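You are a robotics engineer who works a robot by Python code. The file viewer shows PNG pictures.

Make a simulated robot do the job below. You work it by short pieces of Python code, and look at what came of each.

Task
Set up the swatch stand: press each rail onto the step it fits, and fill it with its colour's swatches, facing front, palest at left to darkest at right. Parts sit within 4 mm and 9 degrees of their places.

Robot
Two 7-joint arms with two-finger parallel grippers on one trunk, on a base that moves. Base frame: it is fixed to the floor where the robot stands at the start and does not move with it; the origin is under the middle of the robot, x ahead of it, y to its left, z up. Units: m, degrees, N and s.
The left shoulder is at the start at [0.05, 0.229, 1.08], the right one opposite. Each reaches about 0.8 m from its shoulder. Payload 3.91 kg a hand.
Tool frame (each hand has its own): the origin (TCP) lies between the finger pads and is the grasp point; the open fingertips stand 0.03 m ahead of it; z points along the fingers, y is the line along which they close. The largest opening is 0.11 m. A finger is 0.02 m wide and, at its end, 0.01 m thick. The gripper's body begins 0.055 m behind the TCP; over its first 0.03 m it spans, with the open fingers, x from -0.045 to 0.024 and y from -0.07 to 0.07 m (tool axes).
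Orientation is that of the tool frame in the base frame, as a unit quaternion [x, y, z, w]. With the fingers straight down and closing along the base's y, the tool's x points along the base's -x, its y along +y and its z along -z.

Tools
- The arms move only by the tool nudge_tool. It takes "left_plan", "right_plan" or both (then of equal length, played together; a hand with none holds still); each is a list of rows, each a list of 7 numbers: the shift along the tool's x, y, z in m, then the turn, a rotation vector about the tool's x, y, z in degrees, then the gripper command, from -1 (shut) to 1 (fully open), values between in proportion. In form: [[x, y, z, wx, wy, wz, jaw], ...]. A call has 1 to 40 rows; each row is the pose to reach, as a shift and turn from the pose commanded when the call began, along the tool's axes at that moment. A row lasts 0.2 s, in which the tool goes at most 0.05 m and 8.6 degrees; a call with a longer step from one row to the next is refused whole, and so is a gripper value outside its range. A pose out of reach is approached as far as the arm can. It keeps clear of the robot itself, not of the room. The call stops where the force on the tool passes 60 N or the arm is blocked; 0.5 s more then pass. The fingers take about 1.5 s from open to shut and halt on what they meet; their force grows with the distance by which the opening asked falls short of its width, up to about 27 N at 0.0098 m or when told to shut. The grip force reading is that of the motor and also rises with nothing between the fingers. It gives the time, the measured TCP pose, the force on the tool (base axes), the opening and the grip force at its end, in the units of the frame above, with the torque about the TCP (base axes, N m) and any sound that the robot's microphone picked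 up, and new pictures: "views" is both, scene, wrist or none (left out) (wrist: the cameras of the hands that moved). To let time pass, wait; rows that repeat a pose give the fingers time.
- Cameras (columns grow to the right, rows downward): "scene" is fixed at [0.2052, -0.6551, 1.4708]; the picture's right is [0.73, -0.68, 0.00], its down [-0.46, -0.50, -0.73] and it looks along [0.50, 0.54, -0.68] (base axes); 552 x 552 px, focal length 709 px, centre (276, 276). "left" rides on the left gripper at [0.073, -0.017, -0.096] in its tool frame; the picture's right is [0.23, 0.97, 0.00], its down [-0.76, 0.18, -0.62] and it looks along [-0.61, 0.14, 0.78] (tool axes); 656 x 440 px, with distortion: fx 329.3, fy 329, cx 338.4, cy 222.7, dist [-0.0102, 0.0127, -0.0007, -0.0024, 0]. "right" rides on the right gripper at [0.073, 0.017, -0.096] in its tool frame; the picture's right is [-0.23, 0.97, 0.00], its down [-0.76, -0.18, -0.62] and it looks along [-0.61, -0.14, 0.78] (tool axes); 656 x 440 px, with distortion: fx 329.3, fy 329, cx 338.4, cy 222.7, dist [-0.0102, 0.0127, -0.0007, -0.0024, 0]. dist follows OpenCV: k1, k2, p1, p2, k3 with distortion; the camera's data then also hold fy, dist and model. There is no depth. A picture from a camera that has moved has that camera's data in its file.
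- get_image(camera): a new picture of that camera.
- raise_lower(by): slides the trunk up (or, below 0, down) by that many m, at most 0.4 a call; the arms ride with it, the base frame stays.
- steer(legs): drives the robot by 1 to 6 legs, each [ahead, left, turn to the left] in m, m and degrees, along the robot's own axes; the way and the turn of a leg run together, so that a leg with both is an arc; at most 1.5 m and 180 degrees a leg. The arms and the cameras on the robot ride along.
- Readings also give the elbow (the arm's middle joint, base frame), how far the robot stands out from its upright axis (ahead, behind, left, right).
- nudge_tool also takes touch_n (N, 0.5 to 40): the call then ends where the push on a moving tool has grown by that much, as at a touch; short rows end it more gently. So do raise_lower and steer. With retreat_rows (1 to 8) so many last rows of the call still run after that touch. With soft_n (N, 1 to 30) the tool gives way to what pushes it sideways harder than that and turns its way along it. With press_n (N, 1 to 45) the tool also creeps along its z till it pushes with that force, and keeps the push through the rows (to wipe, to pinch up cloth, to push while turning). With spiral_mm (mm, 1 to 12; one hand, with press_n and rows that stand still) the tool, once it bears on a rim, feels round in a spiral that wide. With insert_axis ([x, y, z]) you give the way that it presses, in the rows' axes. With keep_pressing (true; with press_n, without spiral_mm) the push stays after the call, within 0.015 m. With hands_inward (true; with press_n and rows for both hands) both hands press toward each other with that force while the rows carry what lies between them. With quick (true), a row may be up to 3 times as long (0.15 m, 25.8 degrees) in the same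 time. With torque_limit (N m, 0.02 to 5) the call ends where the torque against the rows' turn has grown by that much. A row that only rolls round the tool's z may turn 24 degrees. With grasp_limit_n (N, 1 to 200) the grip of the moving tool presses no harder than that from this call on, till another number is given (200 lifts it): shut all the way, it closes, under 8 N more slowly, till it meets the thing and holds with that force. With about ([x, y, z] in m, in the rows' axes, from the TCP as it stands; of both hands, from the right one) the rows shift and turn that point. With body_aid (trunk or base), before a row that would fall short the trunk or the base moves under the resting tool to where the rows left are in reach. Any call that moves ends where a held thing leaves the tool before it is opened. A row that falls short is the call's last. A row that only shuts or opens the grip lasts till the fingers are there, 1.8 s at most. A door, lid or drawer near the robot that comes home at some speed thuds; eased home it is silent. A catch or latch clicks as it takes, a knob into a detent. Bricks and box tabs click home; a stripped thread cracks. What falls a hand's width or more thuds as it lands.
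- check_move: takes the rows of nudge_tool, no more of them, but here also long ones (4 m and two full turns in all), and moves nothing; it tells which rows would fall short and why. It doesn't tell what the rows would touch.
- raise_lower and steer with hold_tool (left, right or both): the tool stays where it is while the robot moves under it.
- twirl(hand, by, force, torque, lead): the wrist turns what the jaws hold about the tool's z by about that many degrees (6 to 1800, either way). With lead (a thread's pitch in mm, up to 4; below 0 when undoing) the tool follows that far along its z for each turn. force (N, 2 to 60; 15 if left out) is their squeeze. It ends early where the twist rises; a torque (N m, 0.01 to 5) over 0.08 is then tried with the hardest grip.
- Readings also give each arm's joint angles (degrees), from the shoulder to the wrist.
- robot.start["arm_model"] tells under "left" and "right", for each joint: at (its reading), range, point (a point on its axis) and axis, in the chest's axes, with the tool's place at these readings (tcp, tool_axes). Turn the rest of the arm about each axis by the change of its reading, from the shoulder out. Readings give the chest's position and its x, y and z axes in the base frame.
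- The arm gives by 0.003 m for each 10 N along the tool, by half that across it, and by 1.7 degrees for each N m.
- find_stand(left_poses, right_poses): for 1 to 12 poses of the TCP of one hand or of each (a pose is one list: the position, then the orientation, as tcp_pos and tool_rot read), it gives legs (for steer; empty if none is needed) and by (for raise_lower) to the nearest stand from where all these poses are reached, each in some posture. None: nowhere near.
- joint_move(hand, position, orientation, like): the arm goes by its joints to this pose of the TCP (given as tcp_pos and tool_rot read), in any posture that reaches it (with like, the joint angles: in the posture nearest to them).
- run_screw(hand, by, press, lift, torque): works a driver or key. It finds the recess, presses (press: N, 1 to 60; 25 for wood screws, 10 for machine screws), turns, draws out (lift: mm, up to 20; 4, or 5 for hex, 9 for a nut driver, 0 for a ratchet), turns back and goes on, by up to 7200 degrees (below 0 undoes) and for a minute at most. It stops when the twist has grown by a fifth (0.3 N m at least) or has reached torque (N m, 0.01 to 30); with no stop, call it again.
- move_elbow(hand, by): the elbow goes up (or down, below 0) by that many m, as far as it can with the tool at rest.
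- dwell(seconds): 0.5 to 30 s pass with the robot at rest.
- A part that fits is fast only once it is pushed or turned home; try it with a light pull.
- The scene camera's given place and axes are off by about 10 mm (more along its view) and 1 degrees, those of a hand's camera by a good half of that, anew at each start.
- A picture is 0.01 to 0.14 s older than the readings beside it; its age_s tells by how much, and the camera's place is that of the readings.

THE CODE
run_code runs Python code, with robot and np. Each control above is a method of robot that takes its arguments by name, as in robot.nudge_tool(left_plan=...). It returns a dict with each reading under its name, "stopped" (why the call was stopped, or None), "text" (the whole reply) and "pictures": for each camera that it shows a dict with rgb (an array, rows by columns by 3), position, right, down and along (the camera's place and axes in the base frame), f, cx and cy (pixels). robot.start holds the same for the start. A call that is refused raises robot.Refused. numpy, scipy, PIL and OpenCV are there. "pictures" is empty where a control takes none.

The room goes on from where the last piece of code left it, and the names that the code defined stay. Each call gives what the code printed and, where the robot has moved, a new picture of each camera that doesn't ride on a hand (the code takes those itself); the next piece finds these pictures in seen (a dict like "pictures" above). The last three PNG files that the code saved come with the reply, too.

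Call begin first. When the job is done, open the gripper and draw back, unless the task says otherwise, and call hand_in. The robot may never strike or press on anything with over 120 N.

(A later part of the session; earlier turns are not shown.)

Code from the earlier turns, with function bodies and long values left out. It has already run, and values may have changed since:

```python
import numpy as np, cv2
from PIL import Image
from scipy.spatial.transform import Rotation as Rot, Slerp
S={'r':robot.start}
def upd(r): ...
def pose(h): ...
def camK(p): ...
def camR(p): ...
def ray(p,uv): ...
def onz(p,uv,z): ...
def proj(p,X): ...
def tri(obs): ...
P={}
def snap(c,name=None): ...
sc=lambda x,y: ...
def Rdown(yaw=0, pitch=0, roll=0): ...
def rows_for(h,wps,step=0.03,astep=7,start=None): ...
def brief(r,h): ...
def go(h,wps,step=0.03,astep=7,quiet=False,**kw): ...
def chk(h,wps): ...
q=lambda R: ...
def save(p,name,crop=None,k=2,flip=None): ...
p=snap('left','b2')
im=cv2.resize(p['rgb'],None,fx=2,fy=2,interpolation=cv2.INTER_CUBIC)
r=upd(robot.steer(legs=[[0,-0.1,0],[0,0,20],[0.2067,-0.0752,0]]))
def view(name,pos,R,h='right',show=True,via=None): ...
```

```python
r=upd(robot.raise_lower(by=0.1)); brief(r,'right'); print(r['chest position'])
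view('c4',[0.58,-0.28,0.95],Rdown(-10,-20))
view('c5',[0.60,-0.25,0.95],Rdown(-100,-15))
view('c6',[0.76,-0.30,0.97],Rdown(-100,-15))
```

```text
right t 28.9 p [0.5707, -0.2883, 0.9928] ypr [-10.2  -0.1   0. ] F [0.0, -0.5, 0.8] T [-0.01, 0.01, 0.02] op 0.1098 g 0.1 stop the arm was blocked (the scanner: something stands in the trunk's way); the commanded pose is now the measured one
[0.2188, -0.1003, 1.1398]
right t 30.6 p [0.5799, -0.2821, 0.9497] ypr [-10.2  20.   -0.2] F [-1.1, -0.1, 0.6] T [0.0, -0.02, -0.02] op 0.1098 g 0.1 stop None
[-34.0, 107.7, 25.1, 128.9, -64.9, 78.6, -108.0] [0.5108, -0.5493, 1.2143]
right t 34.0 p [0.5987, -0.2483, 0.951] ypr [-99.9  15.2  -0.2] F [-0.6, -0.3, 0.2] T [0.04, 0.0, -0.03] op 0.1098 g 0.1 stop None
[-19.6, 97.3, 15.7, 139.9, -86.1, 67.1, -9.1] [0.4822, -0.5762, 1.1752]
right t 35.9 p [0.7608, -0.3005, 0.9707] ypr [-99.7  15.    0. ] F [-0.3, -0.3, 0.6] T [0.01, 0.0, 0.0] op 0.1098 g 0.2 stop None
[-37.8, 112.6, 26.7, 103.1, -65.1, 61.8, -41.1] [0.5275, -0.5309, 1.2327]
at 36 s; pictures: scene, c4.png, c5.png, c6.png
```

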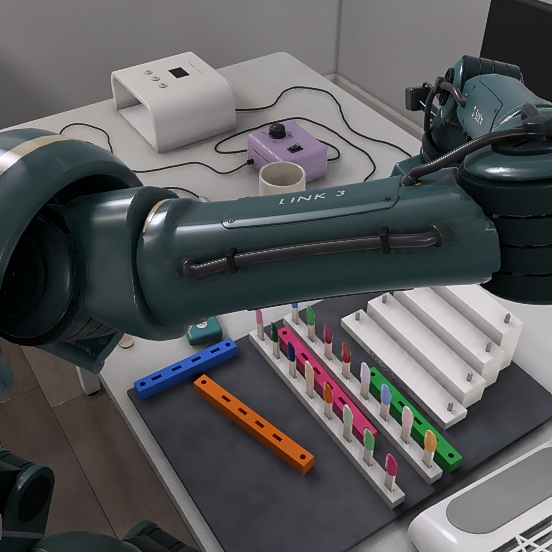

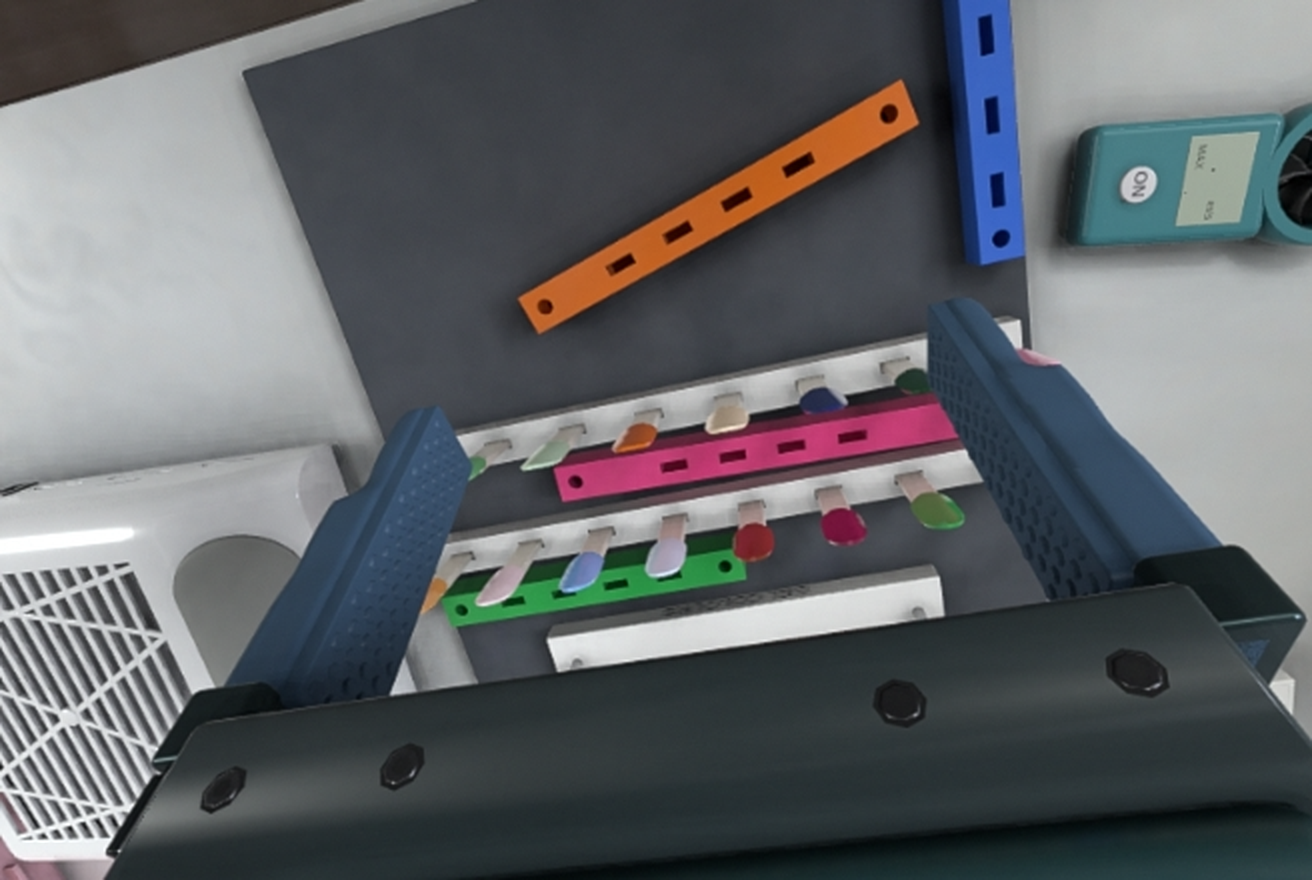

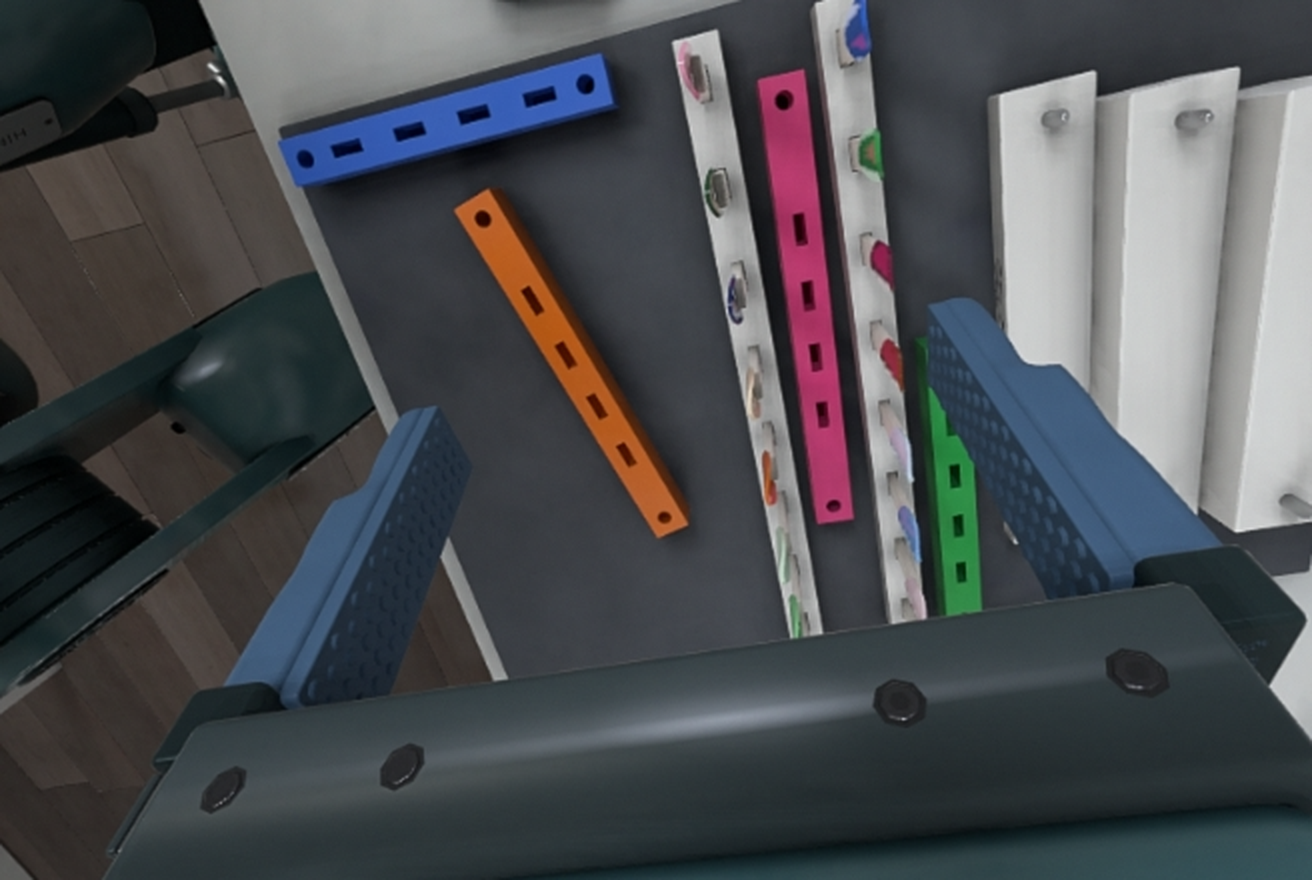

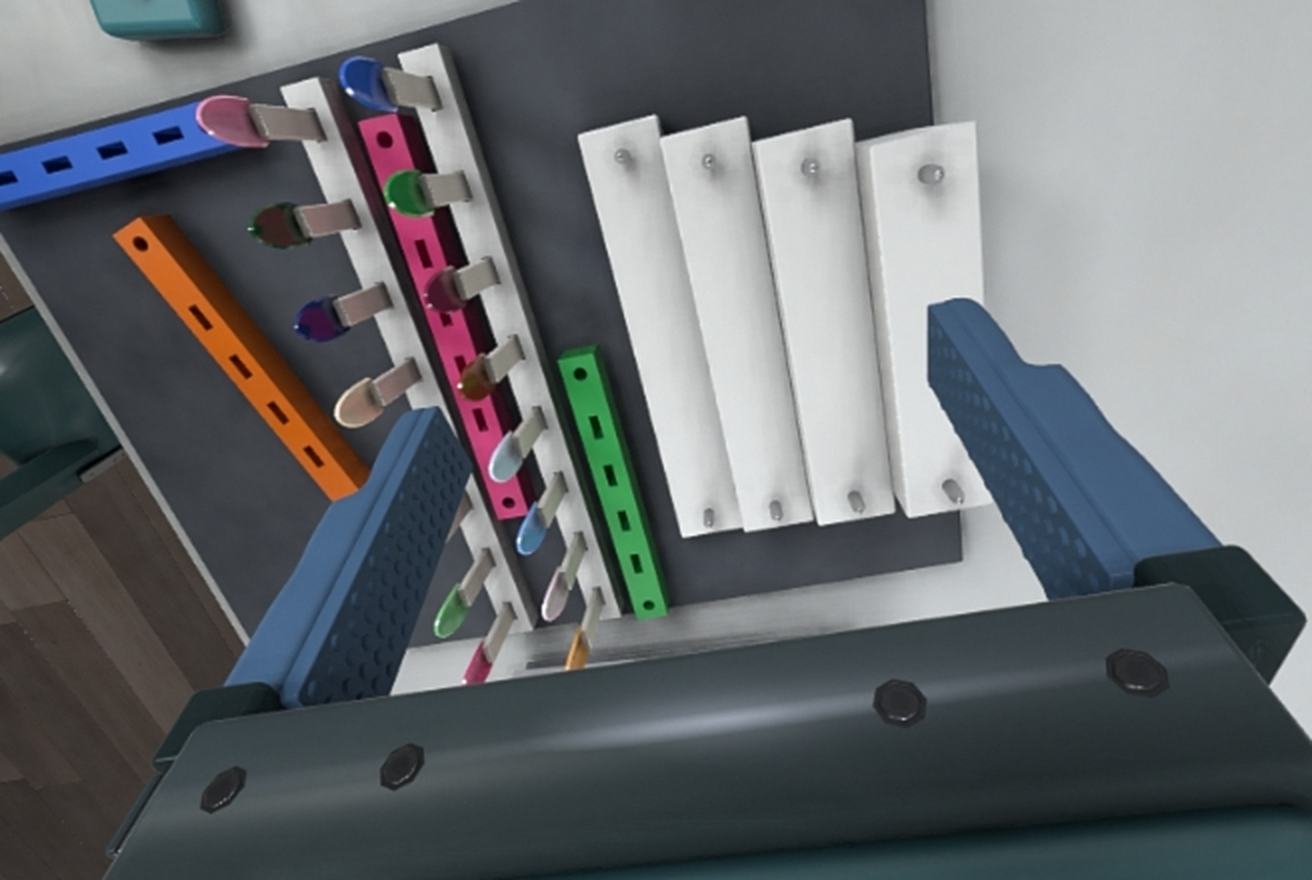

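```python
r=upd(robot.raise_lower(by=-0.025)); brief(r,'right'); print(r['chest position'])
view('c7',[0.74,-0.33,0.97],Rdown(-190,-10))
view('c8',[0.58,-0.27,0.94],Rdown(-190,0))
view('c9',[0.68,-0.34,0.97],Rdown(-270,-15))
```

```text
right t 37.4 p [0.7602, -0.3011, 0.9452] ypr [-99.7  14.9   0.1] F [-0.8, -0.1, -0.1] T [0.0, 0.0, -0.01] op 0.1098 g 0.1 stop None
[0.219, -0.0996, 1.1178]
right t 40.1 p [0.7407, -0.3296, 0.9689] ypr [169.7  10.2   0.2] F [0.3, 0.6, 0.4] T [0.0, -0.02, 0.05] op 0.1098 g 0.0 stop None
[-21.5, 120.2, 12.2, 114.1, -77.8, 63.9, 62.8] [0.5051, -0.5202, 1.2611]
right t 42.7 p [0.5794, -0.2682, 0.9425] ypr [169.6  -0.   -0.2] F [0.7, 0.9, -1.0] T [-0.03, -0.03, -0.03] op 0.1098 g 0.0 stop None
[-16.6, 120.9, 11.0, 141.9, -76.5, 62.1, 86.2] [0.4941, -0.5229, 1.2673]
right t 45.9 p [0.6803, -0.3405, 0.9669] ypr [90.  14.9  0.1] F [0.3, 0.4, 0.1] T [0.0, 0.01, -0.03] op 0.1098 g 0.0 stop None
[-19.8, 134.9, 4.4, 120.4, -68.6, 66.2, 144.8] [0.504, -0.4718, 1.3187]
at 46 s; pictures: scene, c7.png, c8.png, c9.png
```

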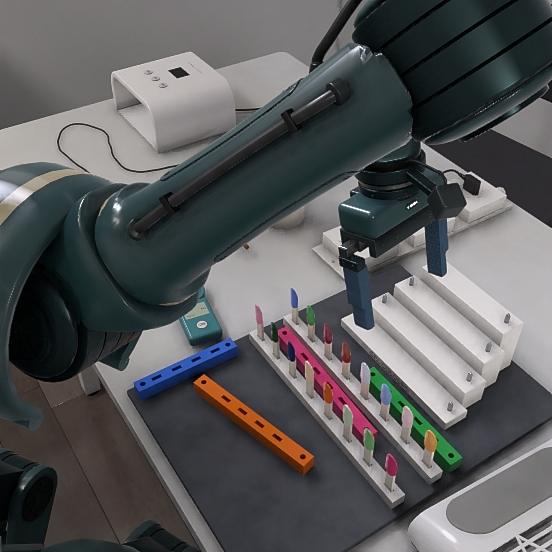

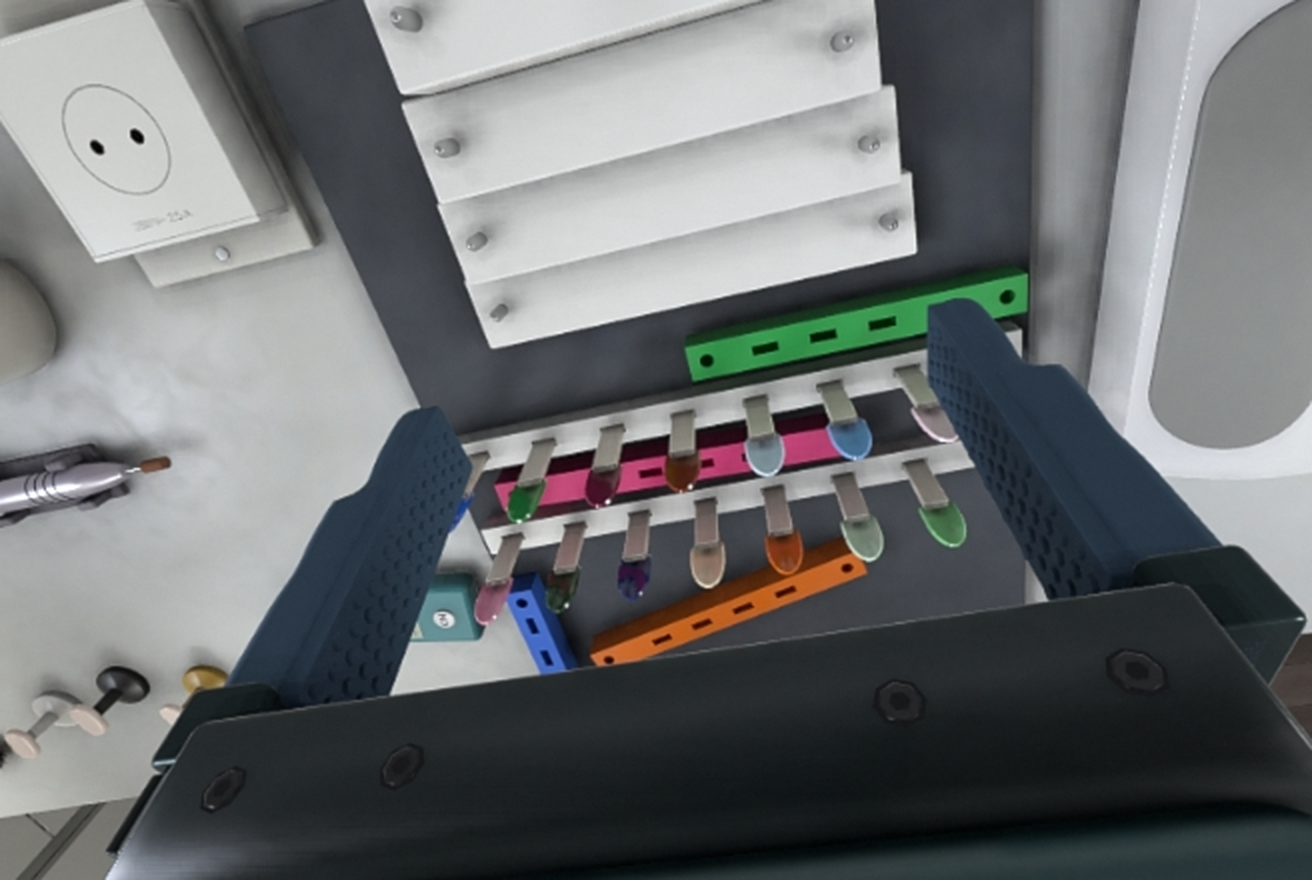

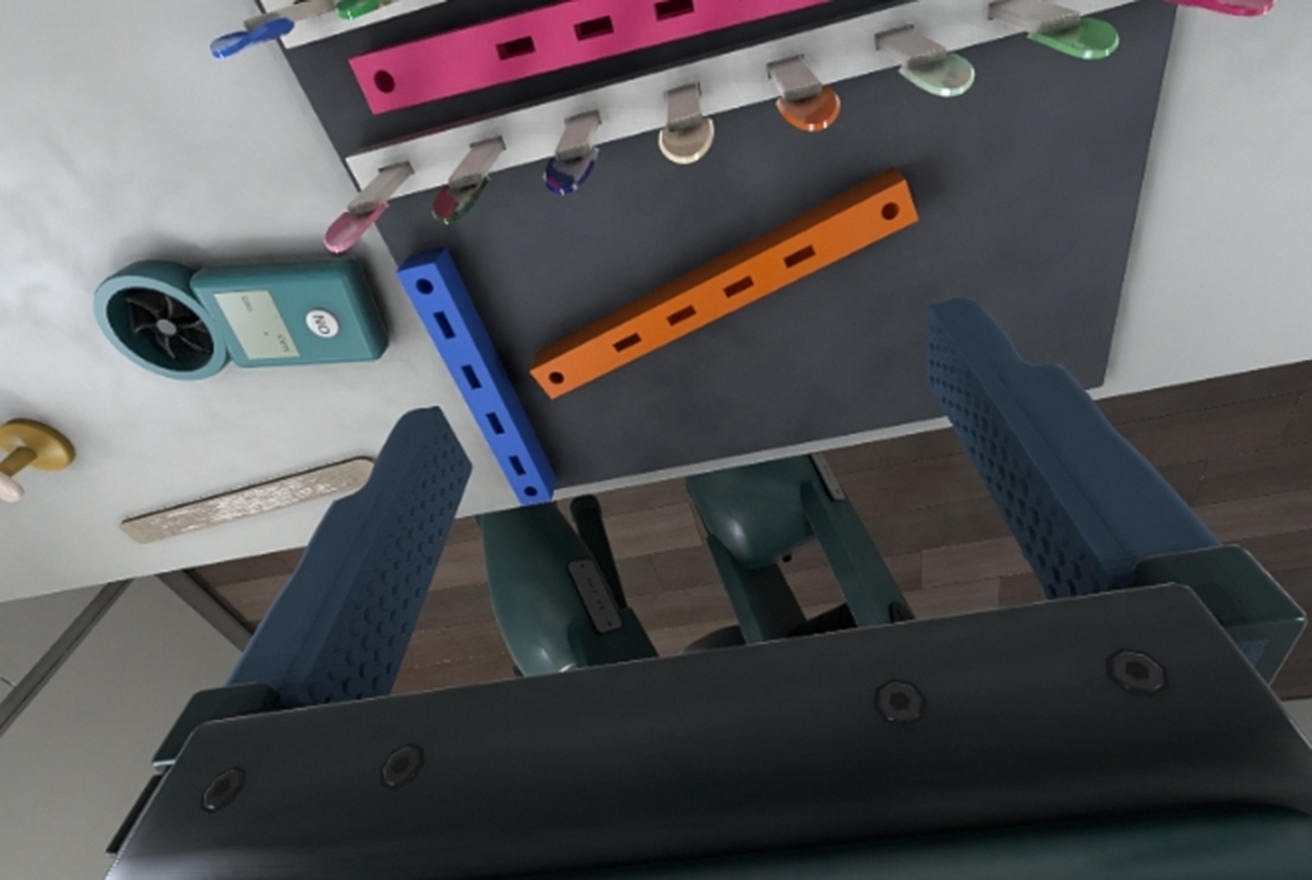

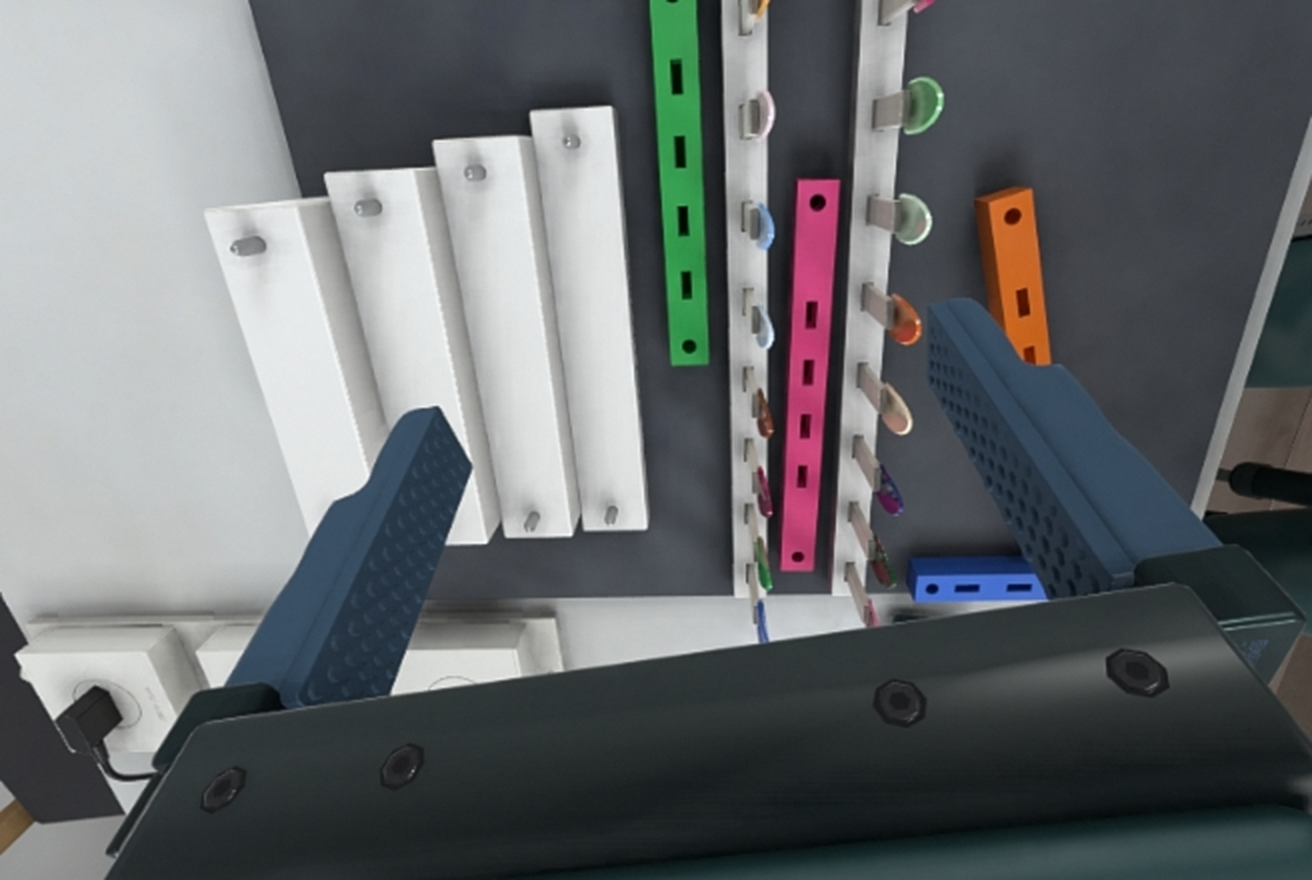

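```python
from scipy.optimize import least_squares
from scipy import ndimage as ndi
OBS={
'c1':{'g0':(630,59),'g1':(556,79),'g2':(486,98),'g3':(418,116),'g4':(353,134),'g5':(286,153)},
'c2':{'o5':(528,39),'p0':(968,158),'p1':(851,183),'p2':(787,196),'p3':(724,209),'p4':(662,222),'p5':(557,245),'g0':(716,343),'g1':(655,356),'g2':(598,368),'g3':(542,379),'g4':(488,390)},
'c3':{'o2':(742,52),'o3':(669,97),'o4':(601,140),'o5':(512,193),'b0':(1055,99),'b1':(1062,36),'g0':(723,454),'p2':(795,339)},
'c4':{'o0':(889,113),'o1':(799,164),'o2':(736,198),'o3':(678,232),'o4':(620,264),'o5':(545,306),'b0':(1001,238),'b1':(997,189),'b2':(992,115),'b3':(987,35),'p1':(852,436),'p2':(791,446),'p3':(733,456),'p4':(675,465),'p5':(575,482),'g0':(725,566),'g5':(461,610)},
'c5':{'b0':(585,84),'b1':(539,97),'b2':(473,114),'b3':(409,131),'b4':(346,148),'b5':(305,159),'o0':(483,218),'o1':(532,300),'o2':(566,354),'o3':(597,406),'o4':(626,454),'o5':(664,517),'p0':(784,99),'p1':(800,228),'p2':(808,295),'p3':(815,356),'p4':(823,414),'p5':(833,505),'g2':(955,475),'g3':(958,525),'g4':(961,571)},
'c6':{'b1':(168,135),'b2':(113,150),'b3':(58,165),'o0':(140,244),'o1':(201,317),'o2':(240,366),'o3':(277,411),'o4':(313,456),'p0':(384,140),'p1':(423,253),'p4':(481,419),'p5':(508,502),'g0':(580,373),'g1':(596,427),'g2':(610,475),'g3':(624,520),'g4':(636,564),'g5':(648,604)},
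'c7':{'g0':(707,360),'g1':(765,348),'g2':(823,336),'g3':(882,324),'g5':(1007,297),'o1':(662,639),'o2':(702,624),'o3':(743,608),'o4':(785,592),'o5':(847,568),'b0':(522,603),'b1':(533,625),'b2':(547,657)},
'c8':{'p0':(383,81),'p1':(516,47),'p2':(594,28),'b0':(425,286),'b1':(444,324),'b2':(471,376),'b3':(495,423),'b4':(517,465),'b5':(530,491),'o0':(557,377),'o1':(627,342),'o2':(681,315),'o3':(738,286),'o4':(799,257),'o5':(890,211)},
'c9':{'g4':(676,76),'g3':(680,151),'g2':(684,221),'g1':(686,285),'g0':(689,346),'p5':(817,202),'p4':(811,314),'p3':(808,372),'p2':(805,426),'p1':(802,476),'p0':(797,556),'o5':(1012,216),'o4':(1022,302),'b0':(932,588),'b1':(967,588),'b2':(1019,587)}}
def h2(uv,k=2,off=(0,0)): return np.array([(uv[0]+0.5)/k-0.5+off[0],(uv[1]+0.5)/k-0.5+off[1]])
def blob(p,uv,rad=16,ch=None):
    k=4; u,v=int(round(uv[0])),int(round(uv[1]))
    V=p['rgb'].max(2).astype(np.float32) if ch is None else p['rgb'][...,ch].astype(np.float32)
    V=np.pad(V,rad,mode='edge')[v:v+2*rad+1,u:u+2*rad+1]
    W=cv2.resize(V,None,fx=k,fy=k,interpolation=cv2.INTER_CUBIC)
    c=int((rad+0.5)*k); lo=np.median(W[c-3:c+4,c-3:c+4]); hi=np.percentile(W[c-7*k:c+7*k,c-7*k:c+7*k],75)
    lab,n=ndi.label(W<lo+0.55*(hi-lo)); l=lab[c,c]
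    if l==0: return None
    m=ndi.binary_fill_holes(lab==l)
    if m[0].any() or m[-1].any() or m[:,0].any() or m[:,-1].any(): return None
    yy,xx=np.nonzero(m); return np.array([(xx.mean()+.5)/k-.5+u-rad,(yy.mean()+.5)/k-.5+v-rad])
OB={}
for v,d in OBS.items():
    for n,uv in d.items():
        u0=h2(uv); b=blob(P[v],u0)
        if b is None or np.linalg.norm(b-u0)>1.5: print('skip',v,n,b,u0); continue
        OB[(v,n)]=b
def corr(p,dc,dv=None):
    Rc=camR(p).T; pos=np.array(p['position'])+Rc@dc[:3]; Rc=Rc@Rot.from_rotvec(dc[3:6]).as_matrix()
    if dv is not None:
        Rv=Rot.from_rotvec(dv[3:]).as_matrix(); pos=p['tcp']+Rv@(pos-p['tcp'])+dv[:3]; Rc=Rv@Rc
    q_=dict(p); q_.update(position=pos,right=Rc[:,0],down=Rc[:,1],along=Rc[:,2])
    if len(dc)>6: q_.update(cx=p['cx']+dc[6]*100,cy=p['cy']+dc[7]*100,f=p['f']*(1+dc[8]),fy=p['fy']*(1+dc[8]))
    return q_
def BA(OB,sp=0.0005,sr=0.002,intr=False):
    views=sorted({v for v,n in OB}); names=sorted({n for v,n in OB})
    names=[n for n in names if sum((v,n) in OB for v in views)>=2]
    X0=np.array([tri([(P[v],OB[v,n]) for v in views if (v,n) in OB])[0] for n in names])
    nc=9 if intr else 6
    def f(x,raw=False):
        dc=x[:nc]; dv=x[nc:nc+6*len(views)].reshape(-1,6); X=x[nc+6*len(views):].reshape(-1,3); res=[]
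        for i,v in enumerate(views):
            idx=[j for j,n in enumerate(names) if (v,n) in OB]
            res.append((proj(corr(P[v],dc,dv[i]),X[idx])-np.array([OB[v,names[j]] for j in idx])).ravel())
        res=np.concatenate(res)
        if raw: return res
        return np.r_[res/0.2,(dv[:,:3]/sp).ravel(),(dv[:,3:]/sr).ravel(),dc[:3]/0.006,dc[3:6]/0.012,dc[6:]/0.01]
    s=least_squares(f,np.r_[np.zeros(nc+6*len(views)),X0.ravel()],x_scale=0.001,loss='soft_l1')
    x=s.x; cov=np.linalg.inv(s.jac.T@s.jac)
    print('rms',f(x,True).std(),'dc',x[:nc],'sd',np.sqrt(np.diag(cov))[:nc])
    dv=x[nc:nc+6*len(views)].reshape(-1,6)
    for v,d in zip(views,dv): print(v,np.round(d[:3]*1000,2),np.round(np.degrees(d[3:]),2))
    return x[:nc],dict(zip(views,dv)),dict(zip(names,x[nc+6*len(views):].reshape(-1,3)))
DC,DV,X=BA(OB)
for c in 'pogb':
    A=np.array([X[c+str(i)] for i in range(6)]); d=A[0]-A[5]
    print(c,'len',np.linalg.norm(d),'yaw',np.degrees(np.arctan2(d[1],d[0])),'mid',A.mean(0)); print(A); d/=np.linalg.norm(d); print((A-A.mean(0))@d,(A-A.mean(0))@np.cross([0,0,1],d))
_=BA(OB,intr=True)
```

```text
rms 0.054189941785926364 dc [-0.0018 -0.0071 -0.0064  0.0025  0.0064  0.0043] sd [0.0005 0.0009 0.0014 0.0012 0.0018 0.003 ]
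c1 [-0.12 -0.41  0.29] [-0.1   0.04 -0.02]
c2 [ 0.24  0.44 -0.4 ] [ 0.05 -0.06  0.01]
c3 [0.44 0.38 0.03] [ 0.05 -0.08 -0.06]
c4 [-0.17 -0.13  1.07] [-0.03  0.03  0.01]
c5 [-0.4   0.31  0.21] [0.05 0.01 0.02]
c6 [-0.15 -0.49 -1.26] [ 0.   -0.05  0.05]
c7 [0.58 0.58 0.21] [ 0.08  0.01 -0.01]
c8 [ 0.02 -0.95 -0.53] [-0.07  0.04  0.04]
c9 [-0.23 -0.03  0.01] [-0.06  0.   -0.05]
p len 0.18131041883618465 yaw 78.80881412828207 mid [ 0.6399 -0.2774  0.776 ]
[[ 0.6574 -0.1886  0.7764]
 [ 0.6481 -0.2363  0.776 ]
 [ 0.6426 -0.2638  0.7759]
 [ 0.6372 -0.2911  0.7756]
 [ 0.6318 -0.3184  0.7759]
 [ 0.6222 -0.3664  0.776 ]]
[ 0.0906  0.0419  0.0139 -0.0139 -0.0417 -0.0907] [ 0. -0.  0. -0. -0.  0.]
o len 0.1614745091384972 yaw 95.504759916941 mid [ 0.5336 -0.2625  0.7761]
[[ 0.5259 -0.1822  0.7762]
 [ 0.5296 -0.2208  0.7762]
 [ 0.5323 -0.2486  0.7761]
 [ 0.535  -0.2763  0.7761]
 [ 0.5377 -0.3041  0.7761]
 [ 0.5414 -0.3429  0.7761]]
[ 0.0807  0.0418  0.0139 -0.0139 -0.0418 -0.0808] [-0.  0.  0.  0. -0. -0.]
g len 0.14161647524532944 yaw 80.29666712880426 mid [ 0.6784 -0.3852  0.7762]
[[ 0.6903 -0.3155  0.7761]
 [ 0.6855 -0.3439  0.7762]
 [ 0.6809 -0.3714  0.7762]
 [ 0.6761 -0.3988  0.7763]
 [ 0.6714 -0.4264  0.7762]
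 [ 0.6665 -0.4551  0.7761]]
[ 0.0707  0.0418  0.014  -0.0139 -0.0418 -0.0709] [ 0.      0.     -0.0001 -0.      0.      0.    ]
b len 0.12185409053490524 yaw -9.743353229916307 mid [ 0.5282 -0.1435  0.776 ]
[[ 0.5882 -0.1538  0.7762]
 [ 0.5695 -0.1505  0.7761]
 [ 0.542  -0.1459  0.7761]
 [ 0.5145 -0.1412  0.776 ]
 [ 0.4869 -0.1365  0.7761]
 [ 0.4681 -0.1331  0.7757]]
[ 0.0609  0.0419  0.014  -0.0139 -0.0419 -0.061 ] [ 0.      0.      0.     -0.     -0.0001  0.    ]
rms 0.04921975181714291 dc [-0.0019 -0.0075 -0.0066  0.0026  0.0061  0.0045 -0.002  -0.0028  0.0021] sd [0.0005 0.0009 0.0019 0.0023 0.0019 0.003  0.0038 0.0073 0.0044]
c1 [-0.15 -0.42  0.27] [-0.09  0.04 -0.03]
c2 [ 0.25  0.43 -0.37] [ 0.05 -0.07  0.  ]
c3 [ 0.47  0.39 -0.01] [ 0.06 -0.07 -0.05]
c4 [-0.16 -0.13  1.12] [-0.03  0.02  0.01]
c5 [-0.38  0.28  0.25] [0.05 0.01 0.03]
c6 [-0.16 -0.42 -1.37] [-0.02 -0.02  0.05]
c7 [0.62 0.53 0.28] [ 0.08  0.01 -0.02]
c8 [-0.01 -0.97 -0.62] [-0.06  0.02  0.03]
c9 [-0.21 -0.03  0.01] [-0.06  0.02 -0.04]
at 46 s; pictures: none, as the robot has not moved
```

```python
C={v:corr(P[v],DC,DV[v]) for v in DV}
PIN={'c1':dict(L1=(886,129),R1=(453,236),L2=(878,243),R2=(499,328),L3=(871,353),R3=(542,420),L4=(864,459),R4=(585,509)),
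'c2':dict(R1=(554,471),R2=(580,553),R3=(610,643),L2=(931,491),L3=(932,592)),
'c5':dict(L1=(1055,119),L2=(1194,120)),
'c6':dict(L1=(622,156),L2=(709,161),L3=(811,167),L4=(930,173),R1=(709,517),R2=(776,510),R3=(855,501),R4=(953,491)),
'c7':dict(L1=(499,311),L2=(476,241),L3=(446,147),L4=(405,18),R1=(889,221),R2=(869,143),R3=(842,41)),
'c9':dict(R1=(571,141),R2=(475,172),R3=(368,207),R4=(248,245),L1=(611,515),L2=(531,521))}
PX={}
for i in '1234':
    for s in 'LR':
        PX[s+i],e=tri([(C[v],h2(d[s+i])) for v,d in PIN.items() if s+i in d]); print(s+i,PX[s+i],np.abs(e).max())
    d=PX['L'+i]-PX['R'+i]; print('  span',np.linalg.norm(d),np.degrees(np.arctan2(d[1],d[0])),(PX['L'+i]+PX['R'+i])/2)
def T(*a): 
    X_,e=tri([(C[v],h2(uv)) for v,uv in a]); return X_,np.abs(e).max()
print('s1 FR',T(('c1',(413,197)),('c9',(611,106)),('c7',(916,252)),('c6',(683,537))))
print('s1 FL',T(('c1',(915,69)),('c9',(648,528)),('c7',(493,348)),('c6',(578,135))))
print('s2 BR',T(('c1',(493,361)),('c9',(432,141)),('c7',(893,86))))
print('s2 FR',T(('c1',(458,292)),('c6',(746,531)),('c7',(901,184))))
print('s3 BR',T(('c1',(533,446)),('c9',(325,173)),('c6',(894,512))))
print('s4 BR',T(('c1',(574,530)),('c9',(205,210))))
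print('s4 BL',T(('c1',(892,474)),('c6',(975,122))))
print('mat',T(('c4',(244,72)),('c8',(1103,386))), T(('c7',(245,27)),('a1',(915,573))) if 0 else '')
print('h1 FL',T(('c3',(1057,196)),('c6',(280,88)),('c5',(672,42))))
print('h1 BL',T(('c2',(1031,91)),('c6',(319,78)),('c5',(717,31))))
print('h2 BL',T(('c2',(1043,225)),('c6',(438,44))))
print('h2 FL',T(('c2',(1041,183)),('c6',(398,55))))
print('h2 BR',T(('c2',(411,366)),('c1',(243,103))))
print('h2 FR',T(('c2',(400,332)),('c1',(212,52))))
save(C['c8'],'z1',(150,0,500,140),4); save(C['c6'],'z2',(80,10,300,250),5);save(C['c9'],'z3',(340,20,500,240),5)
```

```text
L1 [ 0.7507 -0.2342  0.7776] 0.6
R1 [ 0.7201 -0.4133  0.7767] 0.7
  span 0.18163530385366394 80.29208403517119 [ 0.7354 -0.3238  0.7771]
L2 [ 0.7843 -0.2501  0.8   ] 0.7
R2 [ 0.7572 -0.4094  0.799 ] 0.4
  span 0.16162747728648044 80.34854690004659 [ 0.7707 -0.3298  0.7995]
L3 [ 0.8182 -0.2658  0.8213] 0.4
R3 [ 0.794  -0.4053  0.822 ] 0.3
  span 0.1415537853691815 80.14800542166743 [ 0.8061 -0.3356  0.8217]
L4 [ 0.8518 -0.2816  0.8438] 0.2
R4 [ 0.8314 -0.4018  0.8436] 0.3
  span 0.1219230121868365 80.36848162920691 [ 0.8416 -0.3417  0.8437]
s1 FR (array([ 0.7009, -0.4224,  0.7713]), np.float64(0.5))
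s1 FL (array([ 0.7352, -0.2187,  0.7708]), np.float64(1.0))
s2 BR (array([ 0.7722, -0.424 ,  0.7936]), np.float64(0.8))
s2 FR (array([ 0.7377, -0.4182,  0.7943]), np.float64(1.0))
s3 BR (array([ 0.8091, -0.4206,  0.8151]), np.float64(0.5))
s4 BR (array([ 0.8467, -0.4166,  0.8363]), np.float64(0.8))
s4 BL (array([ 0.8708, -0.2723,  0.8377]), np.float64(0.3))
mat (array([ 0.4013, -0.4272,  0.7577]), np.float64(1.0)) 
h1 FL (array([ 0.6251, -0.1535,  0.7725]), np.float64(0.2))
h1 BL (array([ 0.6425, -0.1564,  0.7717]), np.float64(0.5))
h2 BL (array([ 0.6962, -0.165 ,  0.7706]), np.float64(0.4))
h2 FL (array([ 0.6791, -0.1624,  0.7728]), np.float64(0.5))
h2 BR (array([ 0.6466, -0.4554,  0.7786]), np.float64(0.1))
h2 FR (array([ 0.6299, -0.4534,  0.7775]), np.float64(0.1))
at 46 s; pictures: z1.png, z2.png, z3.png
```

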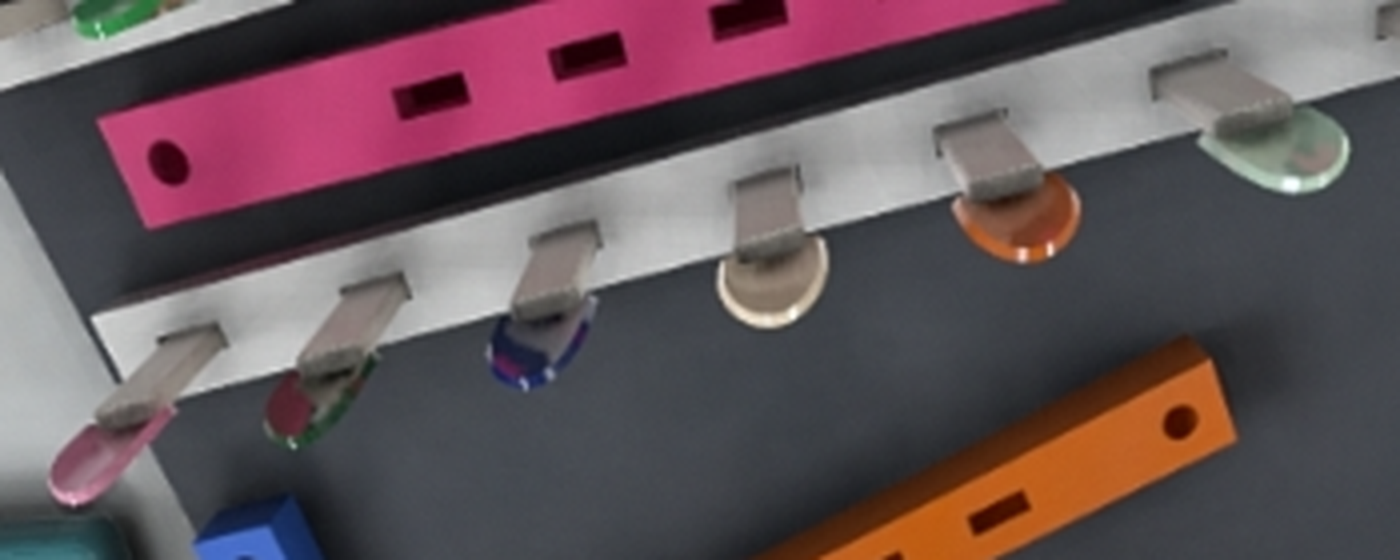

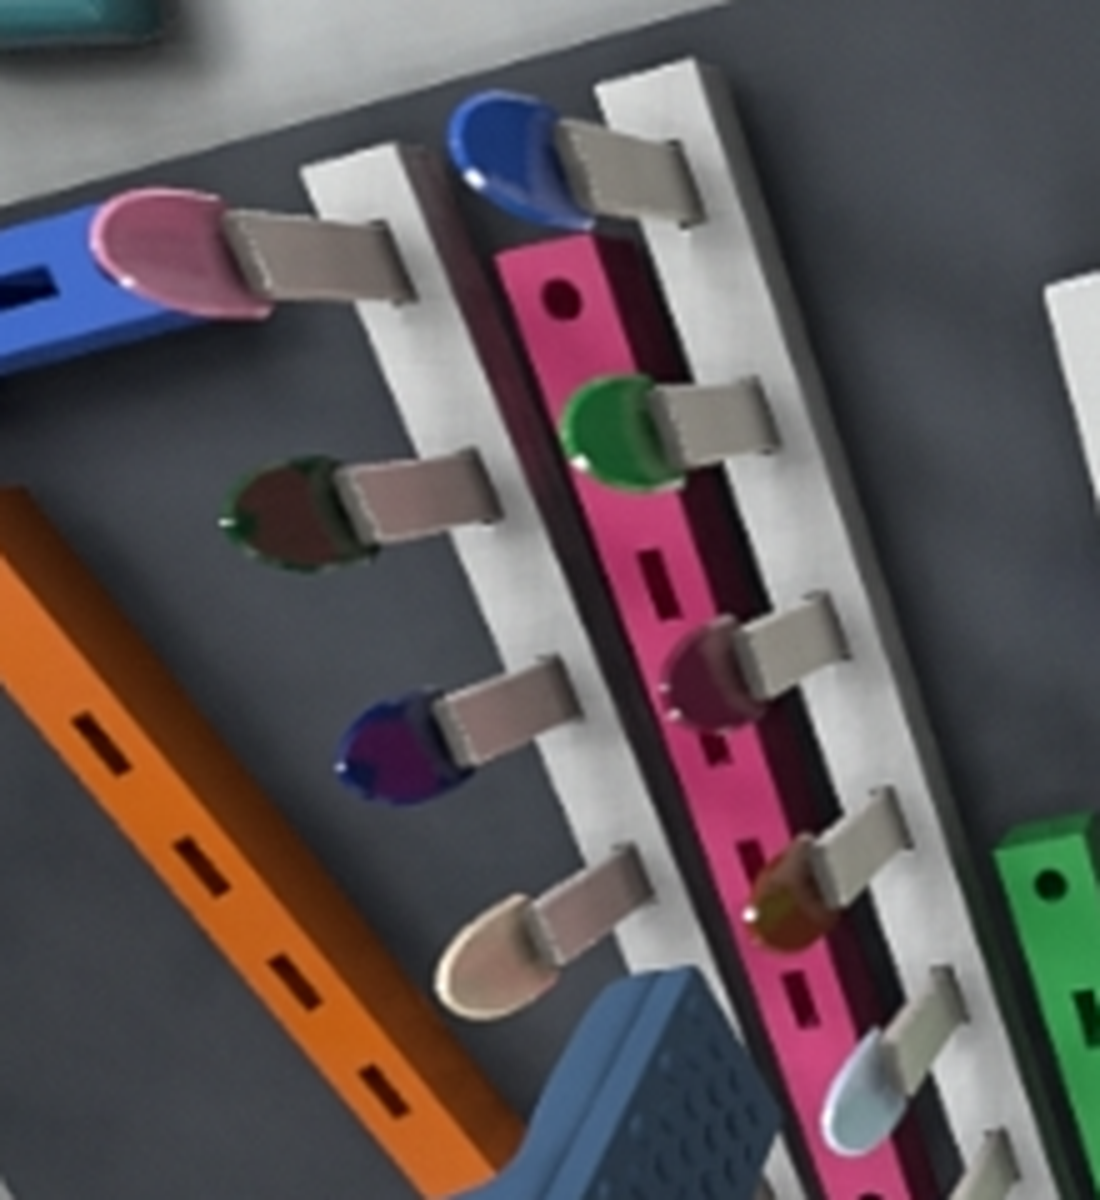

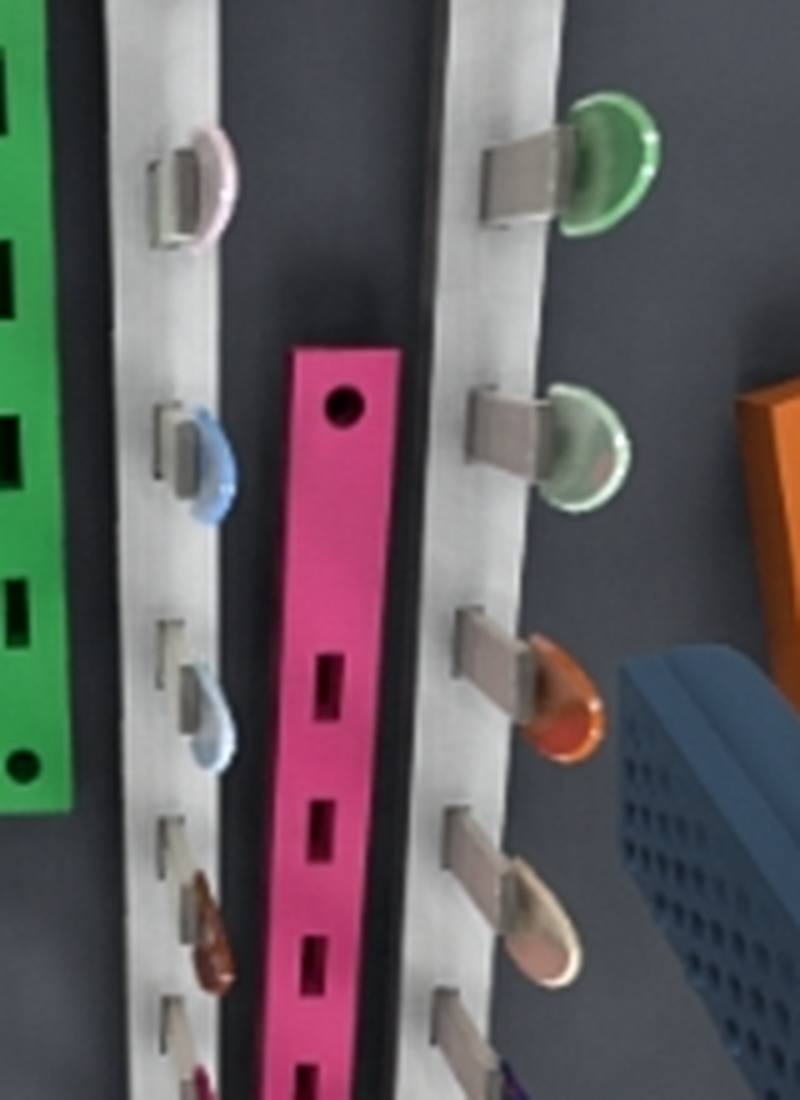

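```python
YAW=-9.7
O=np.array([0.7354,-0.3238,0]); RS=Rot.from_euler('z',YAW,degrees=True)
def W(u,v,z): return O+RS.apply([u,v,z])
def U(X): return RS.inv().apply(np.array(X)-O)
for k,v in PX.items(): print(k,U(v))
for k in ['p0','p5','g0','g5','o0','o5','b0','b5']: print(k,U(X[k]))
def rect(p,org,ax,ay,w,h,res=0.00025,grid=0.01,lab=None):
    # org: stand-frame point of top-left; ax, ay: stand-frame directions
    nx,ny=int(w/res),int(h/res); gx,gy=np.meshgrid(np.arange(nx)*res,np.arange(ny)*res)
    Q=np.array(org)+gx[...,None]*np.array(ax)+gy[...,None]*np.array(ay)
    Xw=O+RS.apply(Q.reshape(-1,3)); Xc=(Xw-p['position'])@camR(p).T
    x=Xc[:,0]/Xc[:,2]; y=Xc[:,1]/Xc[:,2]; K,d=camK(p); r2=x*x+y*y; k=1+d[0]*r2+d[1]*r2*r2
    xd=x*k+2*d[2]*x*y+d[3]*(r2+2*x*x); yd=y*k+d[2]*(r2+2*y*y)+2*d[3]*x*y
    im=cv2.remap(p['rgb'],(xd*K[0,0]+K[0,2]).reshape(ny,nx).astype(np.float32),(yd*K[1,1]+K[1,2]).reshape(ny,nx).astype(np.float32),cv2.INTER_CUBIC)
    im=np.ascontiguousarray(im)
    if grid:
        for a,n,horiz in ((np.array(ax),nx,True),(np.array(ay),ny,False)):
            c0=np.dot(org,np.abs(a)); s=a.sum()
            for g in np.arange(np.ceil(min(c0,c0+s*n*res)/grid),np.floor(max(c0,c0+s*n*res)/grid)+1):
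                i=int(round((g*grid-c0)/s/res))
                if horiz: cv2.line(im,(i,0),(i,8),(255,255,0)); cv2.putText(im,str(int(round(g*grid*1000))),(i-10,20),0,0.35,(255,255,0))
                else: cv2.line(im,(0,i),(8,i),(255,255,0)); cv2.putText(im,str(int(round(g*grid*1000))),(10,i+4),0,0.35,(255,255,0))
    return im
ims=[rect(C[v],(-0.035,0.17,0.772),(0,-1,0),(-1,0,0),0.33,0.115) for v in ('c2','c4','c9')]
Image.fromarray(np.vstack(ims)).save('z1.png')
ims=[rect(C[v],(-0.127,0.17,0.85),(0,-1,0),(0,0,-1),0.33,0.09) for v in ('c3','c7')]+[rect(C[v],(-0.073,0.17,0.85),(0,-1,0),(0,0,-1),0.33,0.09) for v in ('c3','c7')]
Image.fromarray(np.vstack(ims)).save('z2.png')
```

```text
L1 [0.     0.0909 0.7776]
R1 [-0.     -0.0908  0.7767]
L2 [0.0357 0.0809 0.8   ]
R2 [ 0.0359 -0.0807  0.799 ]
L3 [0.0719 0.0711 0.8213]
R3 [ 0.0715 -0.0705  0.822 ]
L4 [0.1076 0.0612 0.8438]
R4 [ 0.1077 -0.0607  0.8436]
p0 [-0.0996  0.1202  0.7764]
p5 [-0.1044 -0.0611  0.776 ]
g0 [-0.0458  0.0006  0.7761]
g5 [-0.0458 -0.141   0.7761]
o0 [-0.2304  0.1043  0.7762]
o5 [-0.188  -0.0515  0.7761]
b0 [-0.1737  0.1428  0.7762]
b5 [-0.2956  0.1429  0.7757]
at 46 s; pictures: z1.png, z2.png
```

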